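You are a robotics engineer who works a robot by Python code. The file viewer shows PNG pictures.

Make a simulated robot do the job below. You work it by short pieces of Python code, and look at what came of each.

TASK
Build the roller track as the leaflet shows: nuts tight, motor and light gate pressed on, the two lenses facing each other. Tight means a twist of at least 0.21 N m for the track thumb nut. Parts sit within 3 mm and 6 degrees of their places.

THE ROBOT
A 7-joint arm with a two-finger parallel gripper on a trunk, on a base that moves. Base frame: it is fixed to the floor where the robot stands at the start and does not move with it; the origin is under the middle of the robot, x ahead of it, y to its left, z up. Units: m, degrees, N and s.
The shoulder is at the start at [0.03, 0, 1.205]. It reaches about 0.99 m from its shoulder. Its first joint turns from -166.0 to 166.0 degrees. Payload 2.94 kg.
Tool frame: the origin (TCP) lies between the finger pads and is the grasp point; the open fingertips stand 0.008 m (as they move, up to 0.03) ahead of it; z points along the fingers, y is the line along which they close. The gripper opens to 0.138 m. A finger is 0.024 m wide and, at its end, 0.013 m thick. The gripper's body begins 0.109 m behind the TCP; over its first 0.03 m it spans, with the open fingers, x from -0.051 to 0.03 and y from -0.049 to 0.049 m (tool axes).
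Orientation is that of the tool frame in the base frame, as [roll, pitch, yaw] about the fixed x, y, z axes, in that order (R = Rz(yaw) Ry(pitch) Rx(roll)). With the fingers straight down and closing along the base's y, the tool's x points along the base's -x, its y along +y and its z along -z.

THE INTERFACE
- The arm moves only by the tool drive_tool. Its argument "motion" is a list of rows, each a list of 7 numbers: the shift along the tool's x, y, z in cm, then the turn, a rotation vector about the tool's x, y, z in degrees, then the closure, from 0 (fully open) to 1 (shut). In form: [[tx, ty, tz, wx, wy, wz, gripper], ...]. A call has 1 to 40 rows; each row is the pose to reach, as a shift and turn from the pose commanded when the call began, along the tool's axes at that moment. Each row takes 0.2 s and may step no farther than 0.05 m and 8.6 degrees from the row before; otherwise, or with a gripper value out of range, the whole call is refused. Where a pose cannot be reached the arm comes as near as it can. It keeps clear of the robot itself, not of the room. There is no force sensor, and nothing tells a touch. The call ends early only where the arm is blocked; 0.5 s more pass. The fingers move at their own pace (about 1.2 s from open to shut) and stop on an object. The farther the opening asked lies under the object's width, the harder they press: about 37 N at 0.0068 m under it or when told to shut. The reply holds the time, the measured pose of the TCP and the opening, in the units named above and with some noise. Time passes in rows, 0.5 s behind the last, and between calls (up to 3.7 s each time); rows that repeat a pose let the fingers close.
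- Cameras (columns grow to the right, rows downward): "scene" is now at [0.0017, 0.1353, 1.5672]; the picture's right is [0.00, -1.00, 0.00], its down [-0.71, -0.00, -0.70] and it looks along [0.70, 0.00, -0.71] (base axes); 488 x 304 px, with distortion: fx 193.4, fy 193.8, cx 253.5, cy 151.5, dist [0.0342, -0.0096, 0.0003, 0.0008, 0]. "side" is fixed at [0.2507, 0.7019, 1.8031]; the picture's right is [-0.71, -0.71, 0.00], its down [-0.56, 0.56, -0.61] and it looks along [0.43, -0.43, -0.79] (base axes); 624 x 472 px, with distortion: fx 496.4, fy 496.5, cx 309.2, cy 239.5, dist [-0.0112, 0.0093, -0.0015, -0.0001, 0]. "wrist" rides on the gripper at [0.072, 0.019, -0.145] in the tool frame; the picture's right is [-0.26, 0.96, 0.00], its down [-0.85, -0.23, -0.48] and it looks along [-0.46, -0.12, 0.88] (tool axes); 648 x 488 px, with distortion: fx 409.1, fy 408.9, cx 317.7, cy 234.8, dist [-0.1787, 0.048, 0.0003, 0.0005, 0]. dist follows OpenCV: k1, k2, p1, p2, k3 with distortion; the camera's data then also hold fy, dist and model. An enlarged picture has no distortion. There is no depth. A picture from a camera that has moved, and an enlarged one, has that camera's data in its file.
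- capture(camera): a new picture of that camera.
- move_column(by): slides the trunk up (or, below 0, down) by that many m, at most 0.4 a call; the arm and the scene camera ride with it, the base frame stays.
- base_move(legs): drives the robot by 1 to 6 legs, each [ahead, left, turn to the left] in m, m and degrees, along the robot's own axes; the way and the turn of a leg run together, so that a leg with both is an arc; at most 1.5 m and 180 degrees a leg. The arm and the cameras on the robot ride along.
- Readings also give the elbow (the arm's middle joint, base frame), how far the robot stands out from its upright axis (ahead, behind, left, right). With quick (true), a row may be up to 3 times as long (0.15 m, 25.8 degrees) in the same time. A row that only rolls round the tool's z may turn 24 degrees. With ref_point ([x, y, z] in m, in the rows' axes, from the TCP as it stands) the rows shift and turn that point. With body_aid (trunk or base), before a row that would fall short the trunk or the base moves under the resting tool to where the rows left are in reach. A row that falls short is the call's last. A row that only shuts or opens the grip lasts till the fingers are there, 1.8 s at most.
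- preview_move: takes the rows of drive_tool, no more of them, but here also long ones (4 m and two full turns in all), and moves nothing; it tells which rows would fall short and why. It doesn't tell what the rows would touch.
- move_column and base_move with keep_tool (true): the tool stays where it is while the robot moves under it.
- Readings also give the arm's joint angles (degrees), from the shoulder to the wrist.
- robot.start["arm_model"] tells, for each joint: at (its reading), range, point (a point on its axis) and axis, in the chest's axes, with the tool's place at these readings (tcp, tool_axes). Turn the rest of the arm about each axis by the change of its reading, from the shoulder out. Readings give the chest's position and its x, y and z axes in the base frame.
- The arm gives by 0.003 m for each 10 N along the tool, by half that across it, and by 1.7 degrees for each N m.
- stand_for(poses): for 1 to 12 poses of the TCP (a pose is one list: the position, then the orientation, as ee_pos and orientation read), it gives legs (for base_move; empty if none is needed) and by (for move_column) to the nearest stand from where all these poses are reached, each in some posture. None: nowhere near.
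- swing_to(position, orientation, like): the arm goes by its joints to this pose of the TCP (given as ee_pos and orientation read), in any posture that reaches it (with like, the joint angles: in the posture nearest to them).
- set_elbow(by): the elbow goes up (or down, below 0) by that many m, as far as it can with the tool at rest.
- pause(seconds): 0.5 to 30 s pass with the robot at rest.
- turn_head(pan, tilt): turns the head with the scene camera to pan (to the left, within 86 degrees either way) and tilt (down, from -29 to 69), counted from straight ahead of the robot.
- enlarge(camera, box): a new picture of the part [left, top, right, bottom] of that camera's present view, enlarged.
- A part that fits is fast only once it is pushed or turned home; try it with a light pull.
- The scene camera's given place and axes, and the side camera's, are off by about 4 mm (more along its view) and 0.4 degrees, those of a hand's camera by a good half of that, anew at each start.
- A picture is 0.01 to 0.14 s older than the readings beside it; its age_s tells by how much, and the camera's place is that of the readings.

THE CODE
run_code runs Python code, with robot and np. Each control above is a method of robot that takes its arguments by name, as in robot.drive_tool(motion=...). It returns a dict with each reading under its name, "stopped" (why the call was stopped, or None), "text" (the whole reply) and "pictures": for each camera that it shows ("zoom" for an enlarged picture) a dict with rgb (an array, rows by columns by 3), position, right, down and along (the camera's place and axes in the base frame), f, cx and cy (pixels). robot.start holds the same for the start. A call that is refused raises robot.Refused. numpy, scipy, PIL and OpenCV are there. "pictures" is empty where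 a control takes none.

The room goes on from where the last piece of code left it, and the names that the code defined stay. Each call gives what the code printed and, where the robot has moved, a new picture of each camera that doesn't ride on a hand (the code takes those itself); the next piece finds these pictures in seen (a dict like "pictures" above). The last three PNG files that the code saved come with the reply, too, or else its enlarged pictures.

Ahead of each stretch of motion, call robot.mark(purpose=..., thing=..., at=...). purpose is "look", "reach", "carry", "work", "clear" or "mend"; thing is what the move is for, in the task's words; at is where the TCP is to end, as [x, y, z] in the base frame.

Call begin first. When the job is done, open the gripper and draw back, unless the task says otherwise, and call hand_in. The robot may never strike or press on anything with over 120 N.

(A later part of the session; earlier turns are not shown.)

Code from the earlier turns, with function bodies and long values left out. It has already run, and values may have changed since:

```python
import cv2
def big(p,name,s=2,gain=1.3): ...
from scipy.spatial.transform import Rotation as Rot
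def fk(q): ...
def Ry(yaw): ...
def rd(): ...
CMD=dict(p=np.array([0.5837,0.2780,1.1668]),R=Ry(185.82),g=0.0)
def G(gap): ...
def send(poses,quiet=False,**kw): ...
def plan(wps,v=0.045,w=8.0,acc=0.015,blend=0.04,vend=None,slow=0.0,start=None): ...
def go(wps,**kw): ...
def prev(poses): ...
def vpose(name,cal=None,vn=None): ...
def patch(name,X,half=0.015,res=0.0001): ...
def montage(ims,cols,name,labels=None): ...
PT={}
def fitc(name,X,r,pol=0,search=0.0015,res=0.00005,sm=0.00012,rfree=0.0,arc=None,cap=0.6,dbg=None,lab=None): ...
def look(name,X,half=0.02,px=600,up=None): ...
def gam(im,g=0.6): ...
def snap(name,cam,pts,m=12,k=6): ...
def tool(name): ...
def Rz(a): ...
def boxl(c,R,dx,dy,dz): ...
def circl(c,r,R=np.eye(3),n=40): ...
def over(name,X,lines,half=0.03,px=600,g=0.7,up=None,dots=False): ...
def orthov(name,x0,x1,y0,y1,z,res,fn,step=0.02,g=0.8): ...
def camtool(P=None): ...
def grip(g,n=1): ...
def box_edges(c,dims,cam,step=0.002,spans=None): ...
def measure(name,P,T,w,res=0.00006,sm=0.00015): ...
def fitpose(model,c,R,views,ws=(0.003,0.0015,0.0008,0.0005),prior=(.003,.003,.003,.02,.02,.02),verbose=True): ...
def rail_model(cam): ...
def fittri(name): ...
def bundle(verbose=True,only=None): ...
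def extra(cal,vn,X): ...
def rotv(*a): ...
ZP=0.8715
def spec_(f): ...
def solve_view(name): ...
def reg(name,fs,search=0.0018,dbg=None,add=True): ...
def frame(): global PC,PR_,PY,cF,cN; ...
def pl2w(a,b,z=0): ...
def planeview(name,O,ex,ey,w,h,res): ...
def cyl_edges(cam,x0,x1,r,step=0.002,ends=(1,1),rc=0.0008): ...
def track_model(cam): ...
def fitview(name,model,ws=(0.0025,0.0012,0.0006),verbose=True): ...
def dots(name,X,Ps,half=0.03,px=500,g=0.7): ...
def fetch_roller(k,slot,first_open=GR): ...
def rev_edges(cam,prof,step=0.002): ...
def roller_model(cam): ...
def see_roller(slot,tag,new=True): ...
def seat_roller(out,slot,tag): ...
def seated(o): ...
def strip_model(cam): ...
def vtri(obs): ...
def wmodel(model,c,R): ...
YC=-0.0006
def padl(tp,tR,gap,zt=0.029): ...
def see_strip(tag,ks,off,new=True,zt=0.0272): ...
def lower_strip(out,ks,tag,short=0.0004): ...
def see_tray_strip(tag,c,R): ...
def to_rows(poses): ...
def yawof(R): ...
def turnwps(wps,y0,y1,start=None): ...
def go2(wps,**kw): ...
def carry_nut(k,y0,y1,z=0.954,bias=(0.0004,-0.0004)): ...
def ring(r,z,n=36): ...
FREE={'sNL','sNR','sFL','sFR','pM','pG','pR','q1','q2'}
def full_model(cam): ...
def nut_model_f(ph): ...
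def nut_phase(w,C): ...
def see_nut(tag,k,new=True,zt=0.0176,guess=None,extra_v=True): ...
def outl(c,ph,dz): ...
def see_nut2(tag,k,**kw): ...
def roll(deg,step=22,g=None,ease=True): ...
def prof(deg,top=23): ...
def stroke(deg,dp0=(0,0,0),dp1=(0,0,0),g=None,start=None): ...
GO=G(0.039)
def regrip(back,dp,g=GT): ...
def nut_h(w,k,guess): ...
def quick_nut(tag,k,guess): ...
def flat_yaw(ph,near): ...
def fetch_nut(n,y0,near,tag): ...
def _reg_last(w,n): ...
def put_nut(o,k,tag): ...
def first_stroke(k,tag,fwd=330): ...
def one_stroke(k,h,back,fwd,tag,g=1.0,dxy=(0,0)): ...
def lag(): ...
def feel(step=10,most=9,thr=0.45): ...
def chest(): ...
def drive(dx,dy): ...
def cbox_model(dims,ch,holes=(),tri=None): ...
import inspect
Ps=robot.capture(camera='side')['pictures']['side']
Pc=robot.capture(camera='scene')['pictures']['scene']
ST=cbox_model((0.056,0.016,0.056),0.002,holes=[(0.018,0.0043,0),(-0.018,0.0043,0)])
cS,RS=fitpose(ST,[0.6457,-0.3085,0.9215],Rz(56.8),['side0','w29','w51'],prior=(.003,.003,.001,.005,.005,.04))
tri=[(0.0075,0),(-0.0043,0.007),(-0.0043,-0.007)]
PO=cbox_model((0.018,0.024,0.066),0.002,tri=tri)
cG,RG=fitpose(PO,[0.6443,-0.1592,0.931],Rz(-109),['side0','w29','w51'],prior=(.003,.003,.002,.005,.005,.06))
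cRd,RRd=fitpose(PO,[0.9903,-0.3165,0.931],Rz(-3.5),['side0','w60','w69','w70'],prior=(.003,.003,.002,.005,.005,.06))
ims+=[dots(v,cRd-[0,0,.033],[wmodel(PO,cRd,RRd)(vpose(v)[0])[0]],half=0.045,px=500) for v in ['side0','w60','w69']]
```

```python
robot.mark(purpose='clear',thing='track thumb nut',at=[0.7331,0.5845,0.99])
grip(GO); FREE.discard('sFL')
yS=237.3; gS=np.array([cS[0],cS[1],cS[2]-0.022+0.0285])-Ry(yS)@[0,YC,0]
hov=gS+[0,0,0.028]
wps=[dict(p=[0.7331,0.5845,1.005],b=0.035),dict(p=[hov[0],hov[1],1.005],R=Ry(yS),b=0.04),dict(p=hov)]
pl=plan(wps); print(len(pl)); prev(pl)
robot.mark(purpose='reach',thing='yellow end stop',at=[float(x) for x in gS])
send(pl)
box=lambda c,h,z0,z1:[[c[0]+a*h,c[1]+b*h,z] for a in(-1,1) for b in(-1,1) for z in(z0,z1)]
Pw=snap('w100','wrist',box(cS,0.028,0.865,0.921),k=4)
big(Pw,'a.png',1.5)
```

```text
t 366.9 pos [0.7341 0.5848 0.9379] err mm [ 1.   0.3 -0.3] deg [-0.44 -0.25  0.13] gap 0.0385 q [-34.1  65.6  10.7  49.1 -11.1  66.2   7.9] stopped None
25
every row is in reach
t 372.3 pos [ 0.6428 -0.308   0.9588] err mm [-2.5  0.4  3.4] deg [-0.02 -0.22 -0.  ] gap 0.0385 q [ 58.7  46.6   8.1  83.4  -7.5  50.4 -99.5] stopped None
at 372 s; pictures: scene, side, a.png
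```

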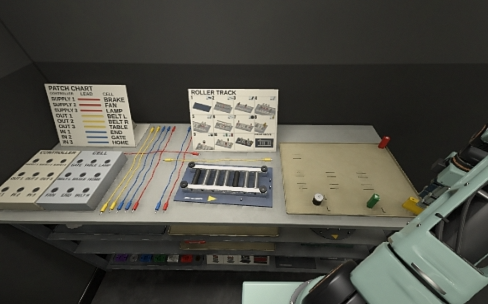

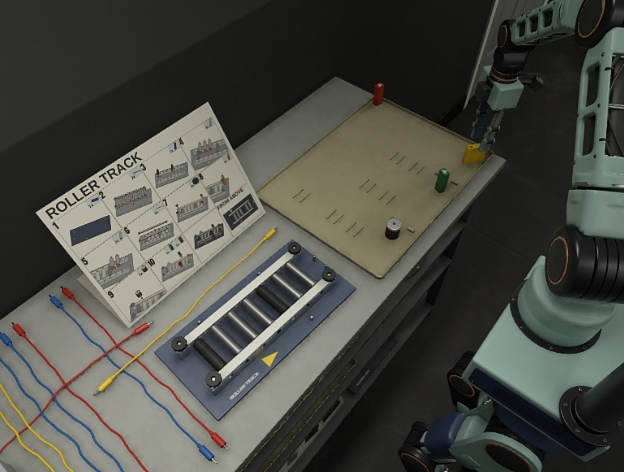

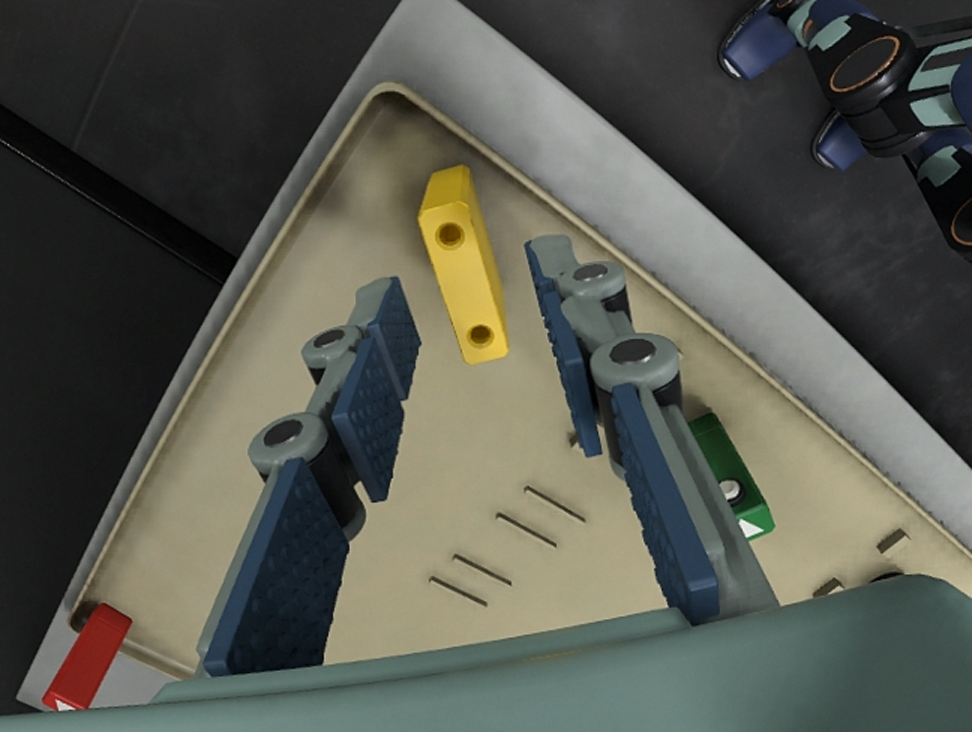

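```python
fitview('w100',wmodel(ST,cS,RS),ws=(0.004,0.002,0.001,0.0006))
tp,tR=tool('w100'); print('tool',tp,'tool-cmd',np.round((tp-CMD['p'])*1e3,2),Rot.from_matrix(tR@CMD['R'].T).as_rotvec(degrees=True))
print('stop in tool',np.round(tR.T@(cS-tp)*1e3,2))
montage([dots('w100',cS-[0,0,.02],[wmodel(ST,cS,RS)(vpose('w100')[0])[0]],half=0.04,px=700)],1,'a.png')
# leaflet once more, now that the arm is out of the way
z=robot.enlarge(camera='side',box=[130,190,280,330])['pictures']['zoom']; big(z,'b.png',1.6)
```

```text
w100 n 220 vn [-0.13 -0.94 -0.36] [ 0.055 -0.007 -0.024] med 0.06
tool [ 0.6426 -0.3085  0.9589] tool-cmd [-2.63 -0.05  3.52] [-0.1    -0.2607  0.0007]
stop in tool [-1.42 -2.61 38.04]
at 372 s; pictures: a.png, b.png
```

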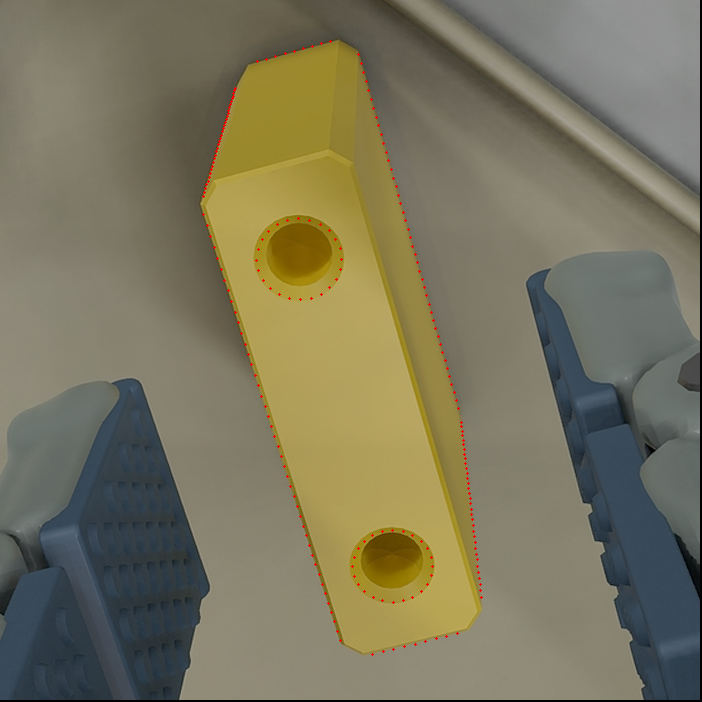

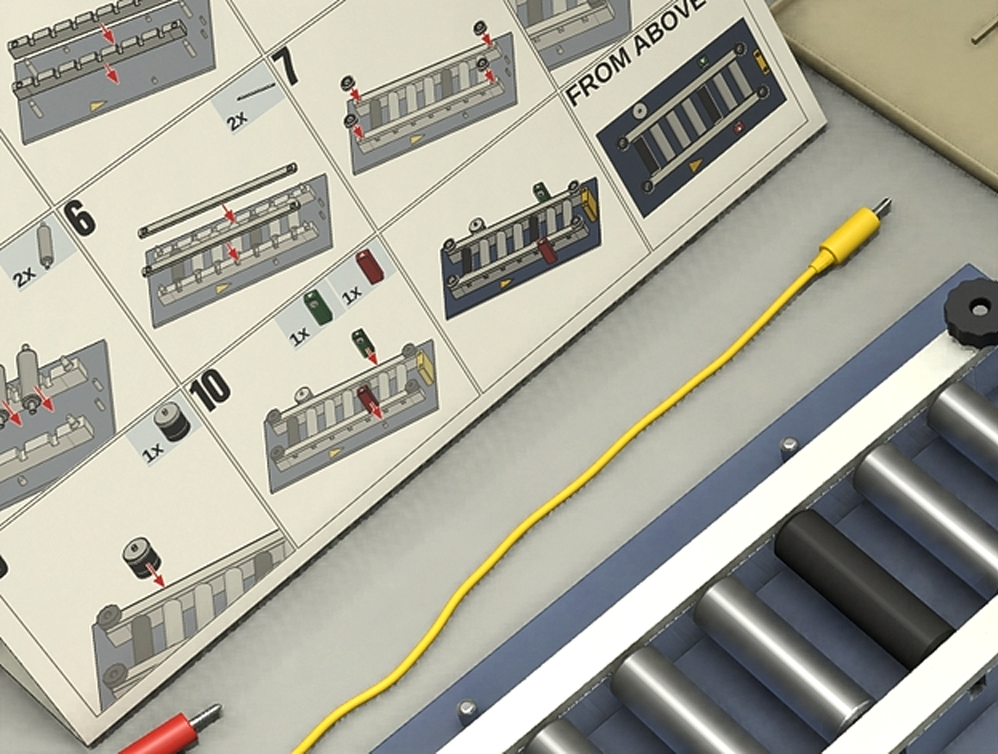

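```python
off=tp-CMD['p']
go([dict(p=gS-off*[1,1,0.7],g=G(0.030))],v=0.02)
Pw=snap('w101','wrist',box(cS,0.028,0.865,0.921),k=4)
fitview('w101',wmodel(ST,cS,RS),ws=(0.004,0.002,0.001,0.0006))
tp,tR=tool('w101'); print('tool',tp,'tool-cmd',np.round((tp-CMD['p'])*1e3,2),Rot.from_matrix(tR@CMD['R'].T).as_rotvec(degrees=True))
print('stop in tool',np.round(tR.T@(cS-tp)*1e3,2))
big(Pw,'a.png',1.5)
```

```text
t 373.3 pos [ 0.6444 -0.3093  0.9276] err mm [-3.5 -0.9  2.7] deg [-0.02 -0.22 -0.1 ] gap 0.0305 q [ 58.2  49.8   7.7  83.   -7.9  47.6 -99. ] stopped None
w101 n 220 vn [ 0.11 -0.89 -0.52] [ 0.041 -0.049 -0.066] med 0.06
tool [ 0.6456 -0.3081  0.9281] tool-cmd [-2.27  0.27  3.21] [-0.002  -0.1206 -0.0401]
stop in tool [ 0.47 -0.45  7.24]
at 373 s; pictures: scene, side, a.png
```

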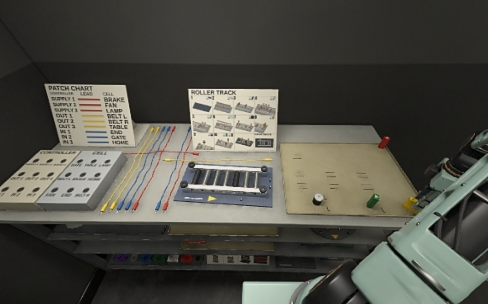

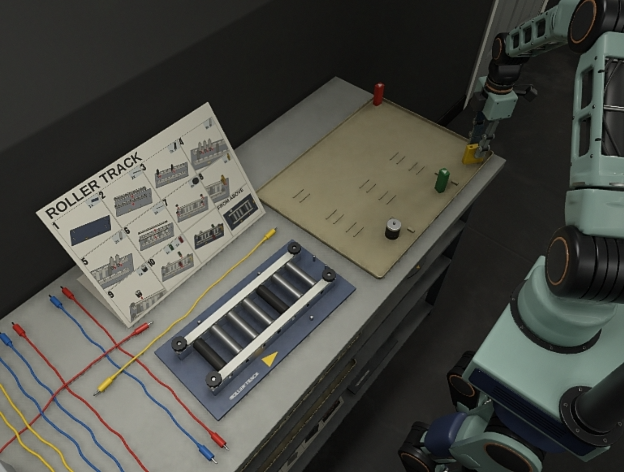

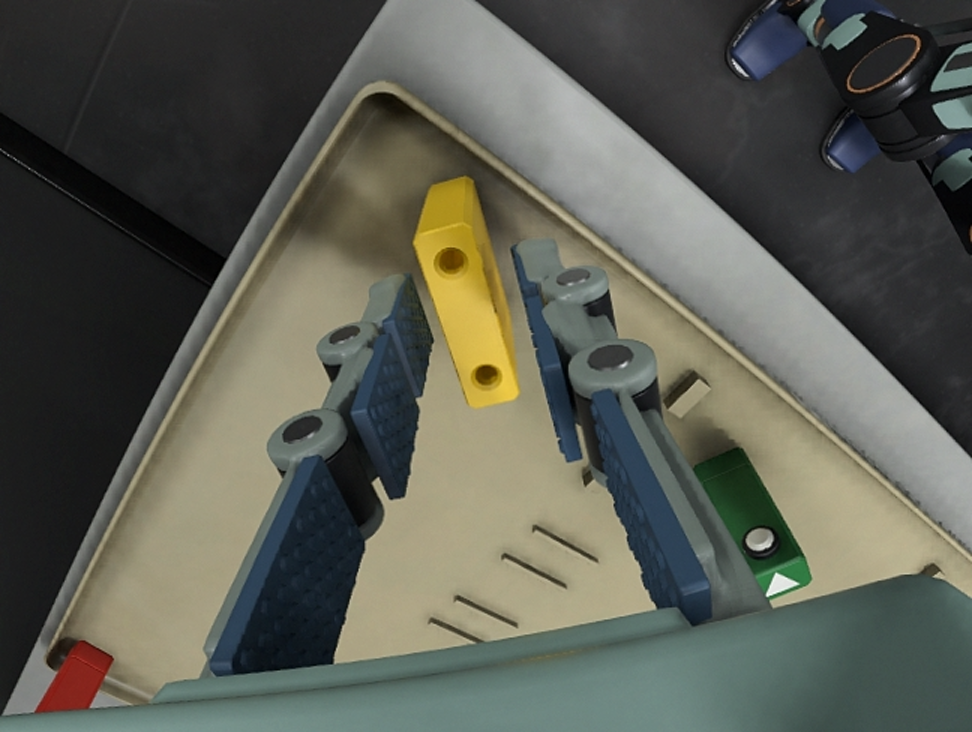

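```python
grip(1.0)
Pw=snap('w102','wrist',box(cS,0.028,0.865,0.921),k=4)
fitview('w102',wmodel(ST,cS,RS),ws=(0.003,0.002,0.001,0.0006))
tp,tR=tool('w102'); hS=tR.T@(cS-tp); hR=tR.T@RS; print('stop in tool',np.round(hS*1e3,2))
qc=(PT['q1']+PT['q2'])/2
yq=181.88; top=np.array([qc[0],qc[1],0.8915+0.008+0.056]); hov=top-Ry(yq)@hS
robot.mark(purpose='carry',thing='yellow end stop',at=[float(hov[0]),float(hov[1]),float(hov[2]-0.028)])
p0=CMD['p'].copy()
assert 0.011<rd()['gap']<0.018
go([dict(p=[p0[0],p0[1],1.025],b=0.035),dict(p=[hov[0],hov[1],1.02],R=Ry(yq),b=0.04),dict(p=hov)])
Pw=snap('w103','wrist',box(qc,0.075,0.87,0.955),k=4)
Ps=snap('s103','side',box(qc,0.04,0.87,0.96))
big(Pw,'a.png',1.5)
```

```text
t 374.1 pos [ 0.6447 -0.3089  0.9291] err mm [-3.2 -0.5  4.2] deg [-0.11 -0.17 -0.1 ] gap 0.0159 q [ 58.2  49.7   7.7  83.1  -7.9  47.7 -99. ] stopped None
w102 n 194 vn [-0.61 -0.64  0.33] [ 0.028 -0.039 -0.005] med 0.12
stop in tool [ 0.12 -0.42  8.86]
t 378.2 pos [0.6928 0.2341 0.9676] err mm [-0.5  0.8  3.2] deg [-0.19 -0.31  0.02] gap 0.0159 q [ -5.6  31.1   4.4 111.3  -4.1  37.4  16.7] stopped None
at 378 s; pictures: scene, side, a.png
```

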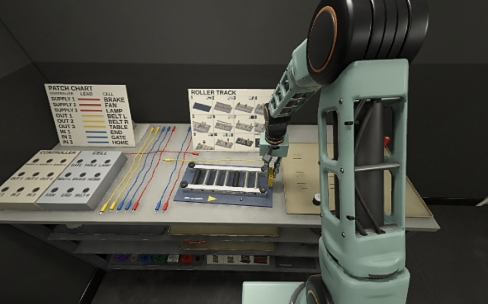

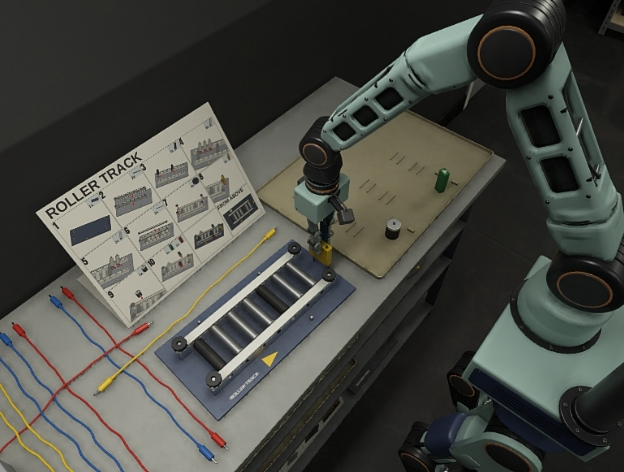

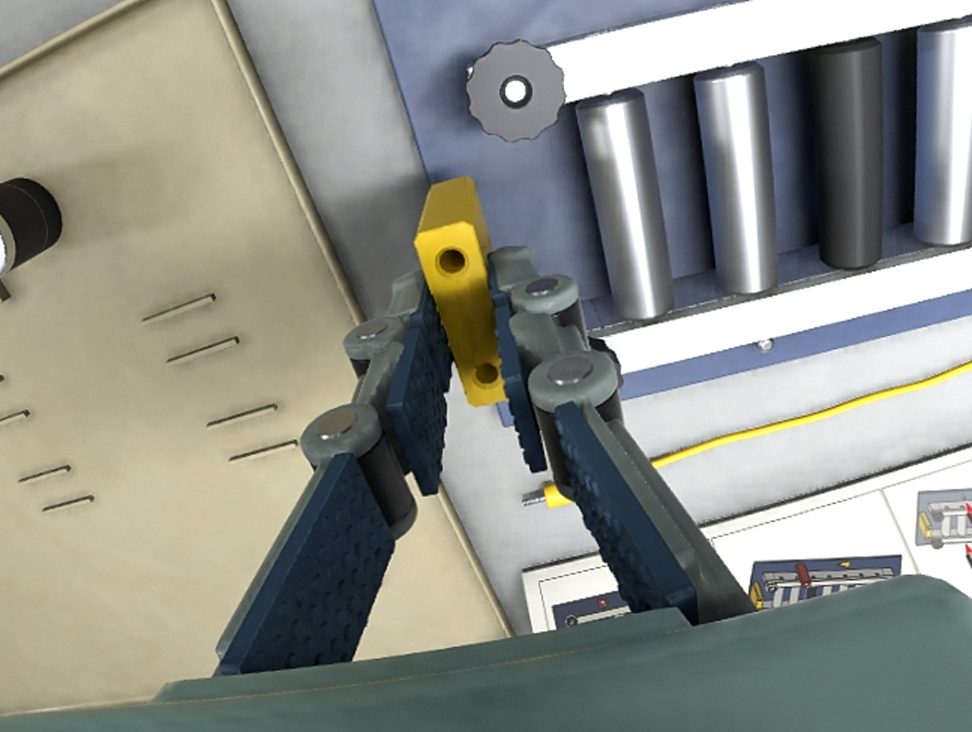

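```python
FREE-={'q1','q2'}
Pw=snap('w103','wrist',box(qc,0.04,0.87,0.955)+[[0.60,0.22,0.87],[0.62,0.38,0.9],[0.79,0.38,0.87],[0.80,0.22,0.87]],k=4)
def m2(cam):
    P,T=full_model(cam)
    p,t=ring(0.004,0,20); return np.r_[P,p+PT['sNR']],np.r_[T,t]
print(spec_('sNR'))
fitview('w103',full_model)
tp,tR=tool('w103'); print('tool',tp,'tool-cmd',np.round((tp-CMD['p'])*1e3,2),Rot.from_matrix(tR@CMD['R'].T).as_rotvec(degrees=True))
c1,R1=fitpose(ST,tp+tR@hS,tR@hR,['w103','s103'])
def rep(c,R,H,tgt):
    b=c-R[:,2]*H; print('bottom',np.round(b,4),'off mm',np.round((b-tgt)*1e3,2),'yaw',round(float(np.degrees(np.arctan2(R[1,0],R[0,0]))),2),'tilt',np.round(np.degrees(R[:2,2]),2)); return b
b=rep(c1,R1,0.056,qc)
print('in tool',np.round(tR.T@(c1-tp)*1e3,2))
pins=np.concatenate([ring(0.0026,0,16)[0]+PT[k] for k in('q1','q2')])
ims=[dots('w103',[0.68,0.27,0.9],[wmodel(ST,c1,R1)(vpose('w103')[0])[0],full_model(vpose('w103')[0])[0],pins],half=0.08,px=900),
     dots('s103',qc+[0,0,.02],[wmodel(ST,c1,R1)(vpose('s103')[0])[0],full_model(vpose('s103')[0])[0],pins],half=0.05,px=900)]
montage(ims,2,'a.png')
```

```text
(0.003, 0, 8e-05)
w103 n 167 vn [ 1.06 -0.86 -0.09] [-0.032  0.067  0.007] med 0.12
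tool [0.6928 0.2342 0.9674] tool-cmd [-0.5   0.86  3.05] [-0.0519 -0.4163  0.1024]
fit shift mm [ 0.19 -0.03  0.18] deg [0.11 0.11 0.15] [('w103', 216, 0.1), ('s103', 201, 0.09)]
bottom [0.6931 0.2337 0.9027] off mm [-0.14  0.82 11.25] yaw 2.11 tilt [-0.1   0.01]
in tool [-0.07 -0.45  8.67]
at 378 s; pictures: a.png
```

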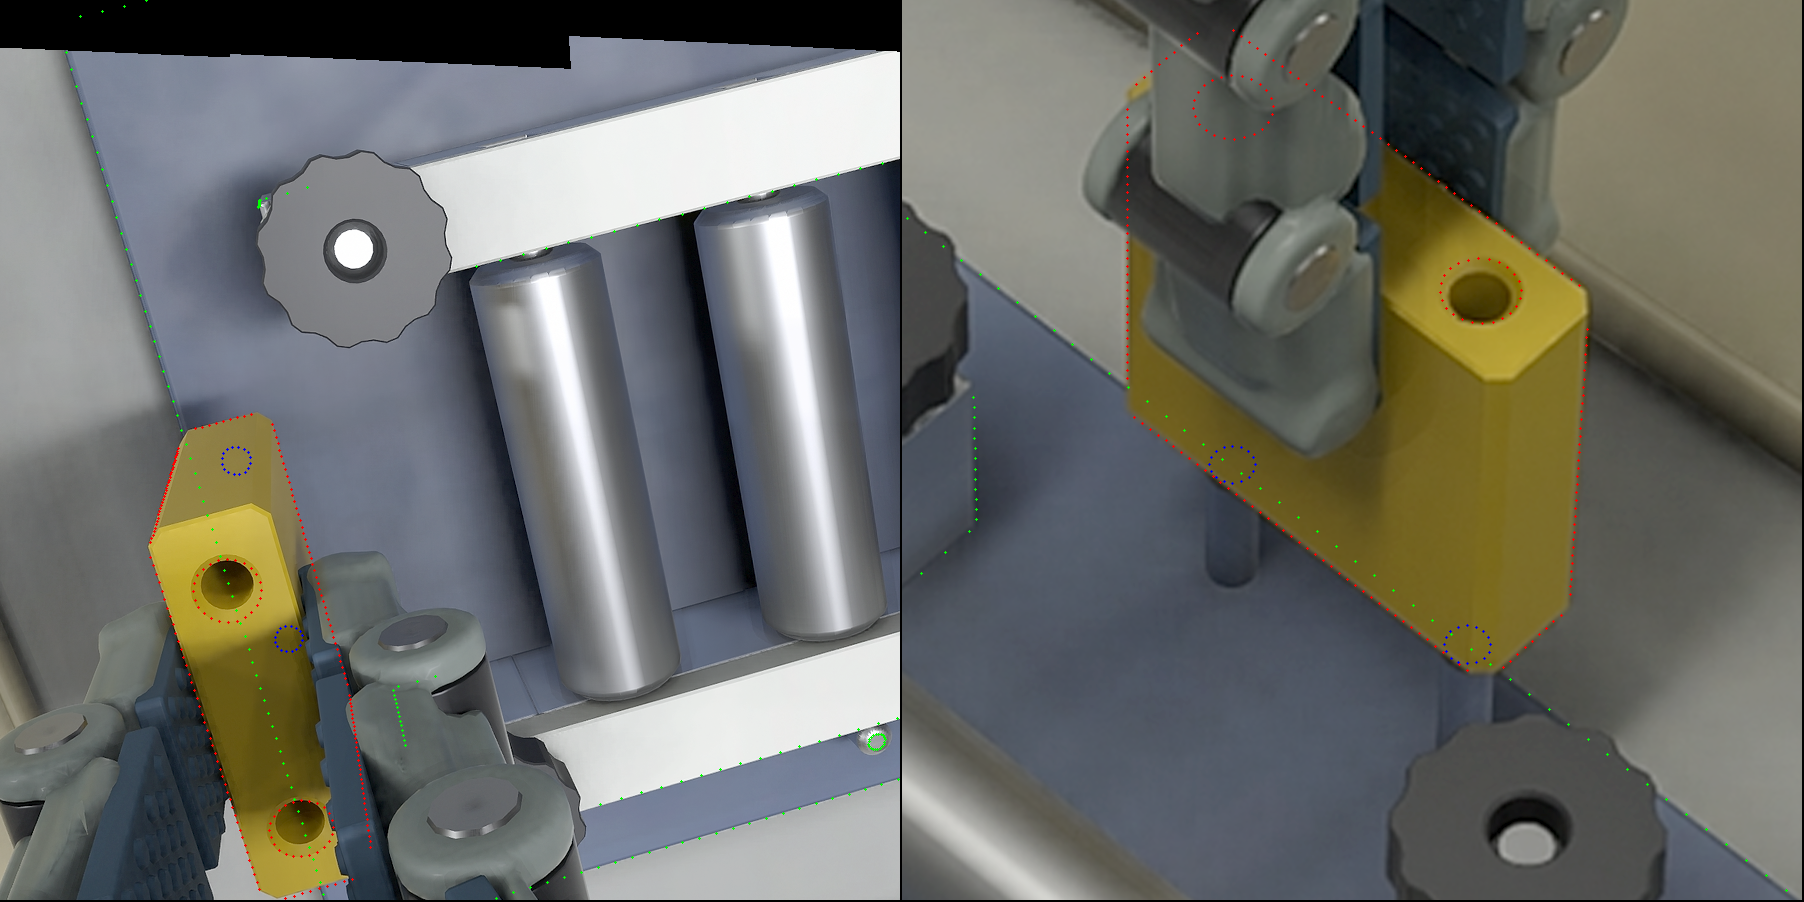

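```python
def chk_stop(n):
    global tp,tR,c1,R1,b
    Pw=snap('w%d'%n,'wrist',box(qc,0.04,0.87,0.955)+[[0.60,0.22,0.87],[0.62,0.38,0.9],[0.79,0.38,0.87],[0.80,0.22,0.87]],k=4)
    snap('s%d'%n,'side',box(qc,0.04,0.87,0.96))
    fitview('w%d'%n,full_model)
    tp,tR=tool('w%d'%n); print('tool',tp,'tool-cmd',np.round((tp-CMD['p'])*1e3,2),Rot.from_matrix(tR@CMD['R'].T).as_rotvec(degrees=True))
    c1,R1=fitpose(ST,tp+tR@hS,tR@hR,['w%d'%n,'s%d'%n]); b=rep(c1,R1,0.056,qc); print('in tool',np.round(tR.T@(c1-tp)*1e3,2))
    ims=[dots('w%d'%n,c1-[0,0,.03],[wmodel(ST,c1,R1)(vpose('w%d'%n)[0])[0],full_model(vpose('w%d'%n)[0])[0]],half=0.05,px=700),
     dots('s%d'%n,qc+[0,0,.01],[wmodel(ST,c1,R1)(vpose('s%d'%n)[0])[0],full_model(vpose('s%d'%n)[0])[0]],half=0.05,px=700)]
    montage(ims,2,'a.png')
p1=CMD['p']-(b-qc)*[1,1,0]; Rn=Rz(-0.2)@CMD['R']
go([dict(p=p1-[0,0,0.006],R=Rn,b=0.002),dict(p=p1-[0,0,0.0155])],v=0.005)
chk_stop(104)
```

```text
t 379.3 pos [0.6928 0.2321 0.9503] err mm [-0.7 -0.4  1.4] deg [-0.09 -0.3  -0.18] gap 0.0159 q [ -5.7  33.1   4.1 111.5  -4.2  35.2  17.1] stopped None
w104 n 172 vn [-0.39 -0.97 -1.09] [-0.053  0.054  0.024] med 0.18
tool [0.6933 0.2333 0.951 ] tool-cmd [-0.21  0.81  2.12] [-0.146  -0.3557 -0.0722]
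fit shift mm [-0.16  0.07  0.65] deg [0.1  0.04 0.13] [('w104', 214, 0.05), ('s104', 192, 0.07)]
bottom [0.6932 0.2328 0.8868] off mm [-0.08 -0.08 -4.71] yaw 1.71 tilt [-0.1   0.11]
in tool [ 0.28 -0.35  8.2 ]
at 379 s; pictures: scene, side, a.png
```

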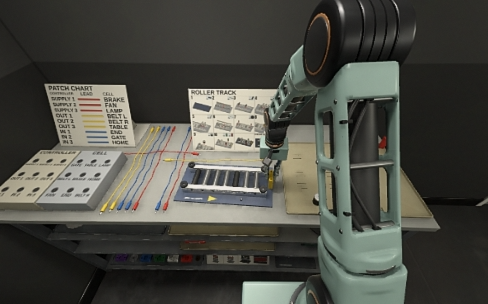

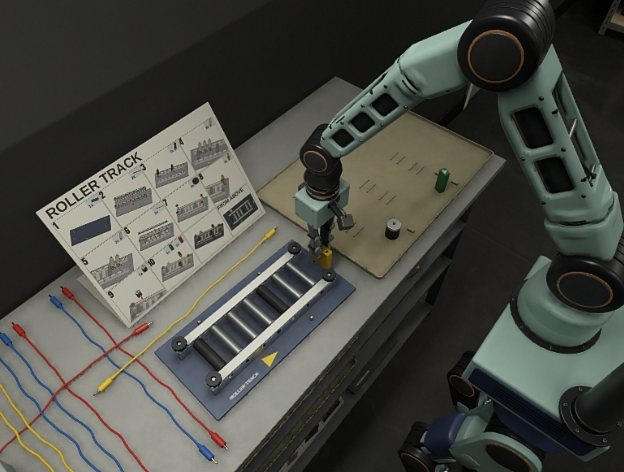

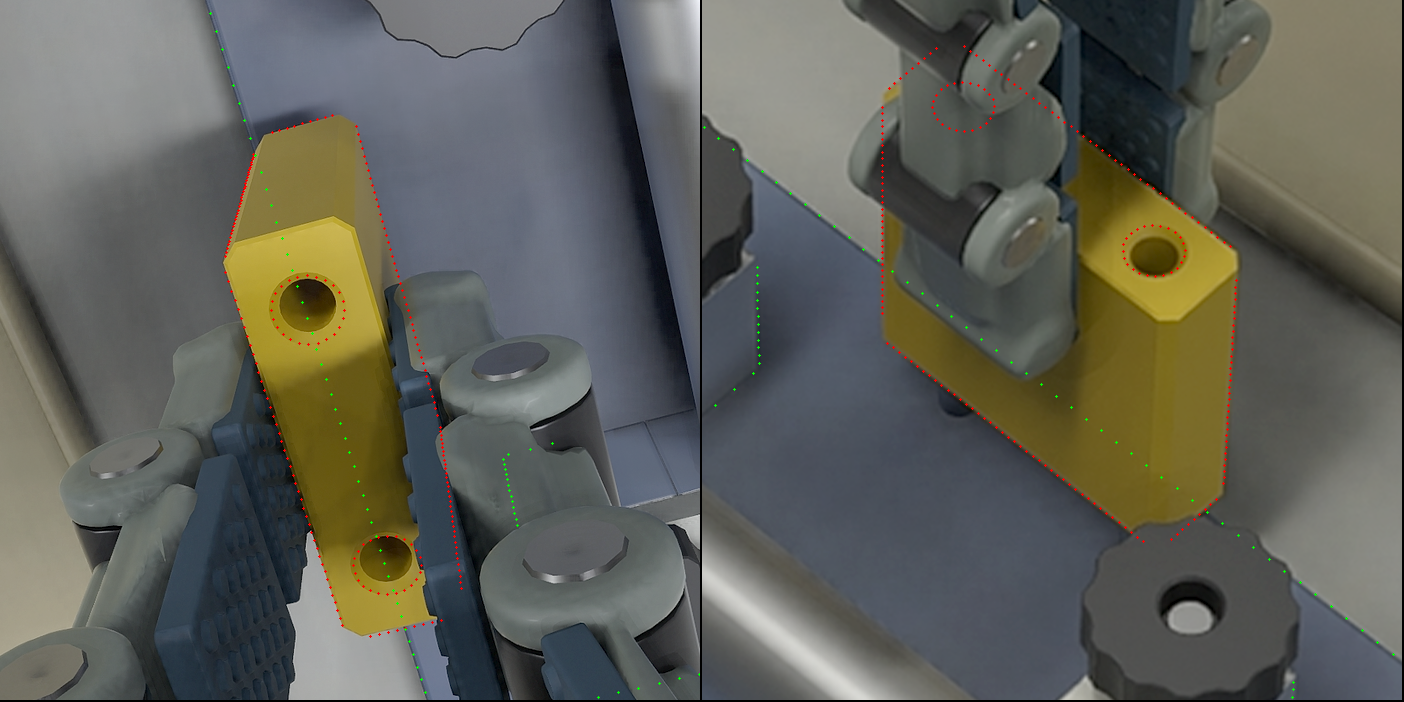

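```python
go([dict(p=CMD['p']-[0,0,b[2]-ZP+0.002])],v=0.007)
chk_stop(105)
```

```text
t 380.1 pos [0.6926 0.2332 0.9357] err mm [-0.9  0.7  4.1] deg [-0.09 -0.2  -0.18] gap 0.0159 q [ -5.8  35.1   3.9 111.5  -4.3  33.5  17.2] stopped None
w105 n 179 vn [ 0.32 -1.18 -0.31] [-0.031  0.06   0.033] med 0.18
tool [0.6933 0.2333 0.9365] tool-cmd [-0.17  0.77  4.92] [-0.0116 -0.1521 -0.0931]
fit shift mm [-0.05  0.04  0.36] deg [ 0.03 -0.09  0.17] [('w105', 218, 0.08), ('s105', 174, 0.09)]
bottom [0.6932 0.2328 0.872 ] off mm [ -0.03  -0.06 -19.49] yaw 1.72 tilt [-0.03  0.04]
in tool [ 0.17 -0.38  8.5 ]
at 380 s; pictures: scene, side, a.png
```

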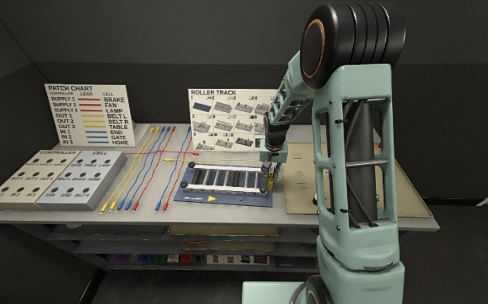

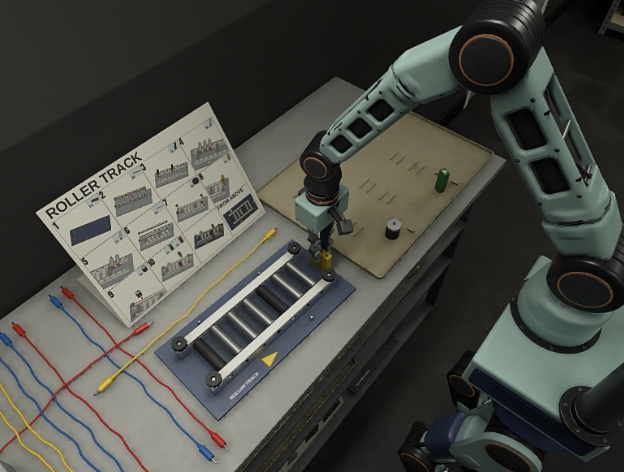

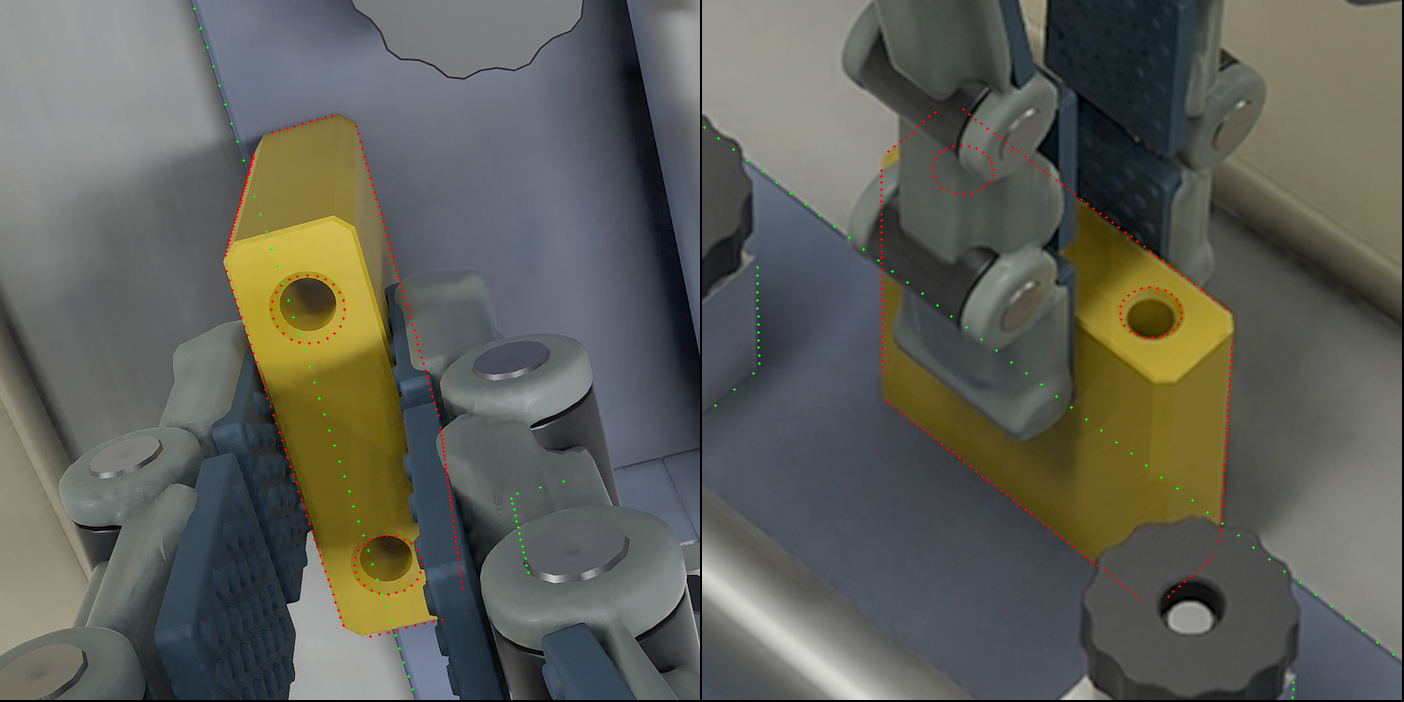

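```python
mot=PT['mot']
snap('s106','side',box(mot,0.03,0.86,0.92))
ims=[gam(look(v,mot-[0,0,.018],0.04,600)[0],0.55) for v in ['s106','w1','w2']]
for bx in ([135,290,175,325],[225,190,270,235],[162,262,187,287]):
    z=robot.enlarge(camera='side',box=bx)['pictures']['zoom']['rgb']; ims.append(cv2.resize(gam(z,0.8),(600,600),interpolation=cv2.INTER_CUBIC))
montage(ims,3,'a.png')
```

```text
at 380 s; pictures: a.png
```

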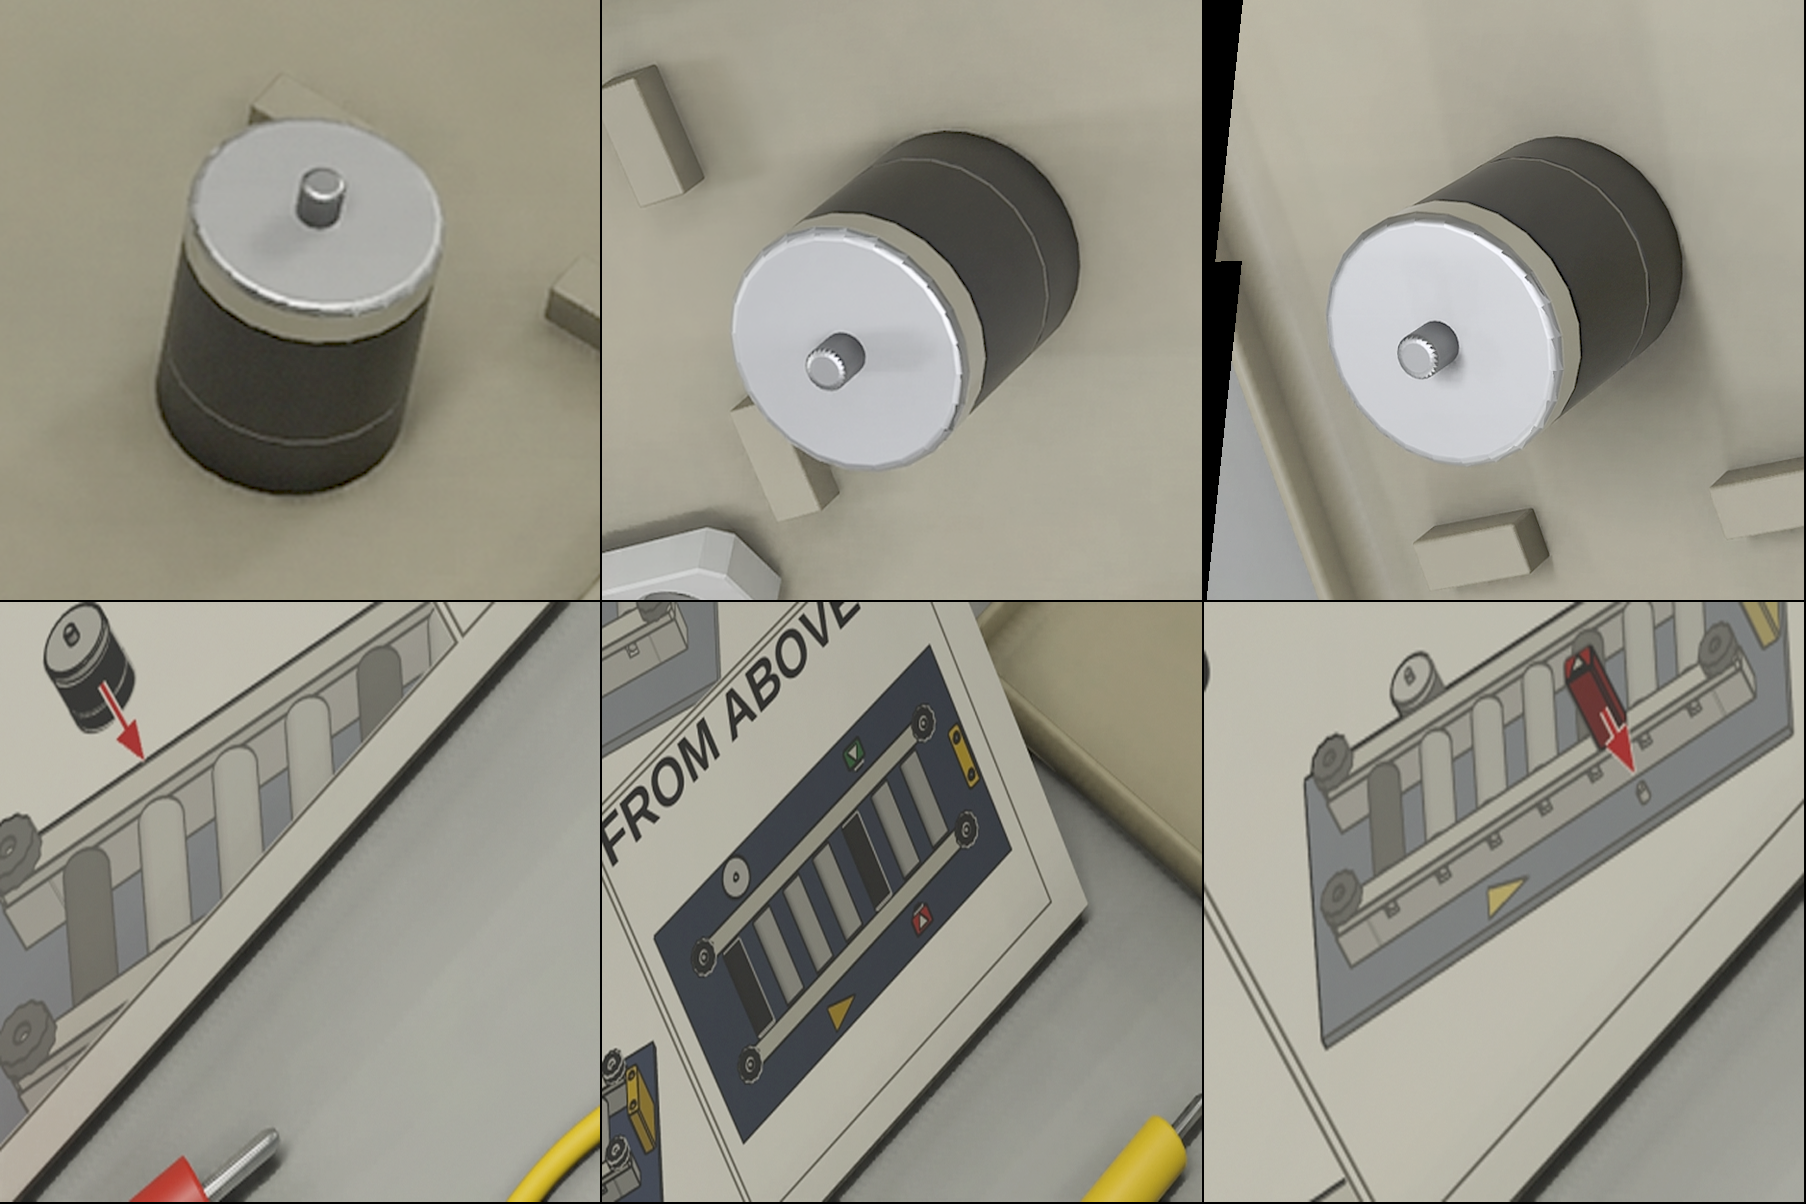

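```python
def MO(cam,r=0.017,H=0.040):
    d=np.hypot(*cam[:2]); az=np.arctan2(cam[1],cam[0]); P=[];T=[]
    al=np.arccos(min(1,r/d)) if d>r else 0
    for a in np.linspace(-np.pi,np.pi,72,endpoint=False):
        u=np.array([np.cos(az+a),np.sin(az+a),0]); t=np.array([-u[1],u[0],0])
        if abs(a)<al-0.1: P.append(u*(r-0.0001)+[0,0,-H+0.0004]); T.append(t)
        elif abs(a)>al+0.1: P.append(u*(r-0.0003)+[0,0,-0.0003]); T.append(t)
    if al>0:
        for s in(-1,1):
            u=np.array([np.cos(az+s*al),np.sin(az+s*al),0])
            for z in np.arange(-H+0.003,-0.007,0.0012): P.append(u*(r-0.0001)+[0,0,z]); T.append([0,0,1])
    return np.array(P,float),np.array(T,float)
cM,RM=fitpose(MO,mot+[0,0,.0004],np.eye(3),['s106','w1','w2'],prior=(.002,.002,.002,.003,.003,.0001)); print(cM)
ims=[dots(v,cM-[0,0,.02],[wmodel(MO,cM,RM)(vpose(v)[0])[0]],half=0.035,px=600) for v in ['s106','w1','w2']]
montage(ims,3,'a.png')
```

```text
fit shift mm [0.11 0.38 0.16] deg [-0.37  0.05  0.  ] [('s106', 118, 0.15), ('w1', 118, 0.09), ('w2', 116, 0.11)]
[0.6374 0.0429 0.9051]
at 380 s; pictures: a.png
```

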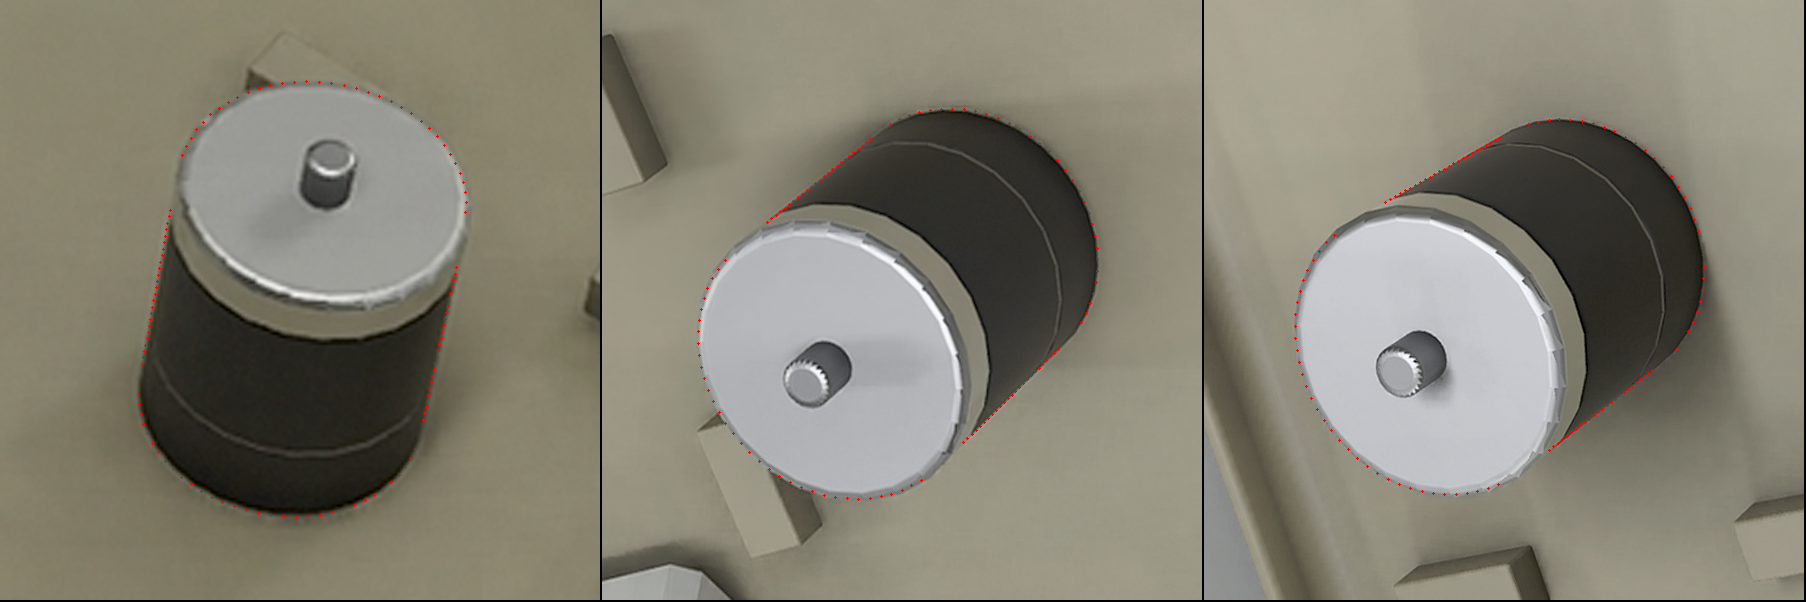

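```python
p0=CMD['p'].copy()
robot.mark(purpose='clear',thing='yellow end stop',at=[float(p0[0]),float(p0[1]),0.975])
send([(p0+[0,0,0.002],CMD['R'].copy(),G(0.030))]*3)
yM=181.88; gM=np.array([0.6373,0.0427,0.905-0.025+0.0275])-Ry(yM)@[0,YC,0]
exp=np.array([-0.0007,0.0006,0.0025])
robot.mark(purpose='reach',thing='motor',at=[float(x) for x in gM])
t=gM-exp
go([dict(p=[p0[0],p0[1],0.985],b=0.02),dict(p=[t[0],t[1],0.98],R=Ry(yM),g=G(0.054),b=0.03),dict(p=t)],vend=0.012,slow=0.015)
Pw=snap('w107','wrist',box(cM,0.02,0.865,0.912),k=4)
fitview('w107',wmodel(MO,cM,np.eye(3)),ws=(0.004,0.002,0.001,0.0006))
tp,tR=tool('w107'); print('tool',tp,'tool-cmd',np.round((tp-CMD['p'])*1e3,2),Rot.from_matrix(tR@CMD['R'].T).as_rotvec(degrees=True))
print('motor in tool',np.round(tR.T@(cM-tp)*1e3,2))
big(Pw,'a.png',1.5)
montage([dots('w107',cM-[0,0,.02],[wmodel(MO,cM,np.eye(3))(vpose('w107')[0])[0]],half=0.04,px=600)],1,'b.png')
```

```text
t 381.1 pos [0.6932 0.2319 0.9353] err mm [-0.3 -0.6  1.7] deg [-0.5  -0.11 -0.08] gap 0.0302 q [ -6.3  35.    3.6 111.4  -4.6  33.6  17.6] stopped None
t 383.6 pos [0.6375 0.0418 0.9067] err mm [-0.5 -0.9  1.7] deg [-0.29 -0.21 -0.38] gap 0.0537 q [ 17.7  32.9   1.4 124.3  -2.3  22.5  -9.8] stopped None
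w107 n 116 vn [ 0.38  0.5  -0.9 ] [-0.001  0.007 -0.003] med 0.12
tool [0.6384 0.0434 0.9082] tool-cmd [0.42 0.68 3.2 ] [-0.144  -0.2634 -0.2262]
motor in tool [ 0.99 -0.47  3.06]
at 384 s; pictures: scene, side, a.png, b.png
```

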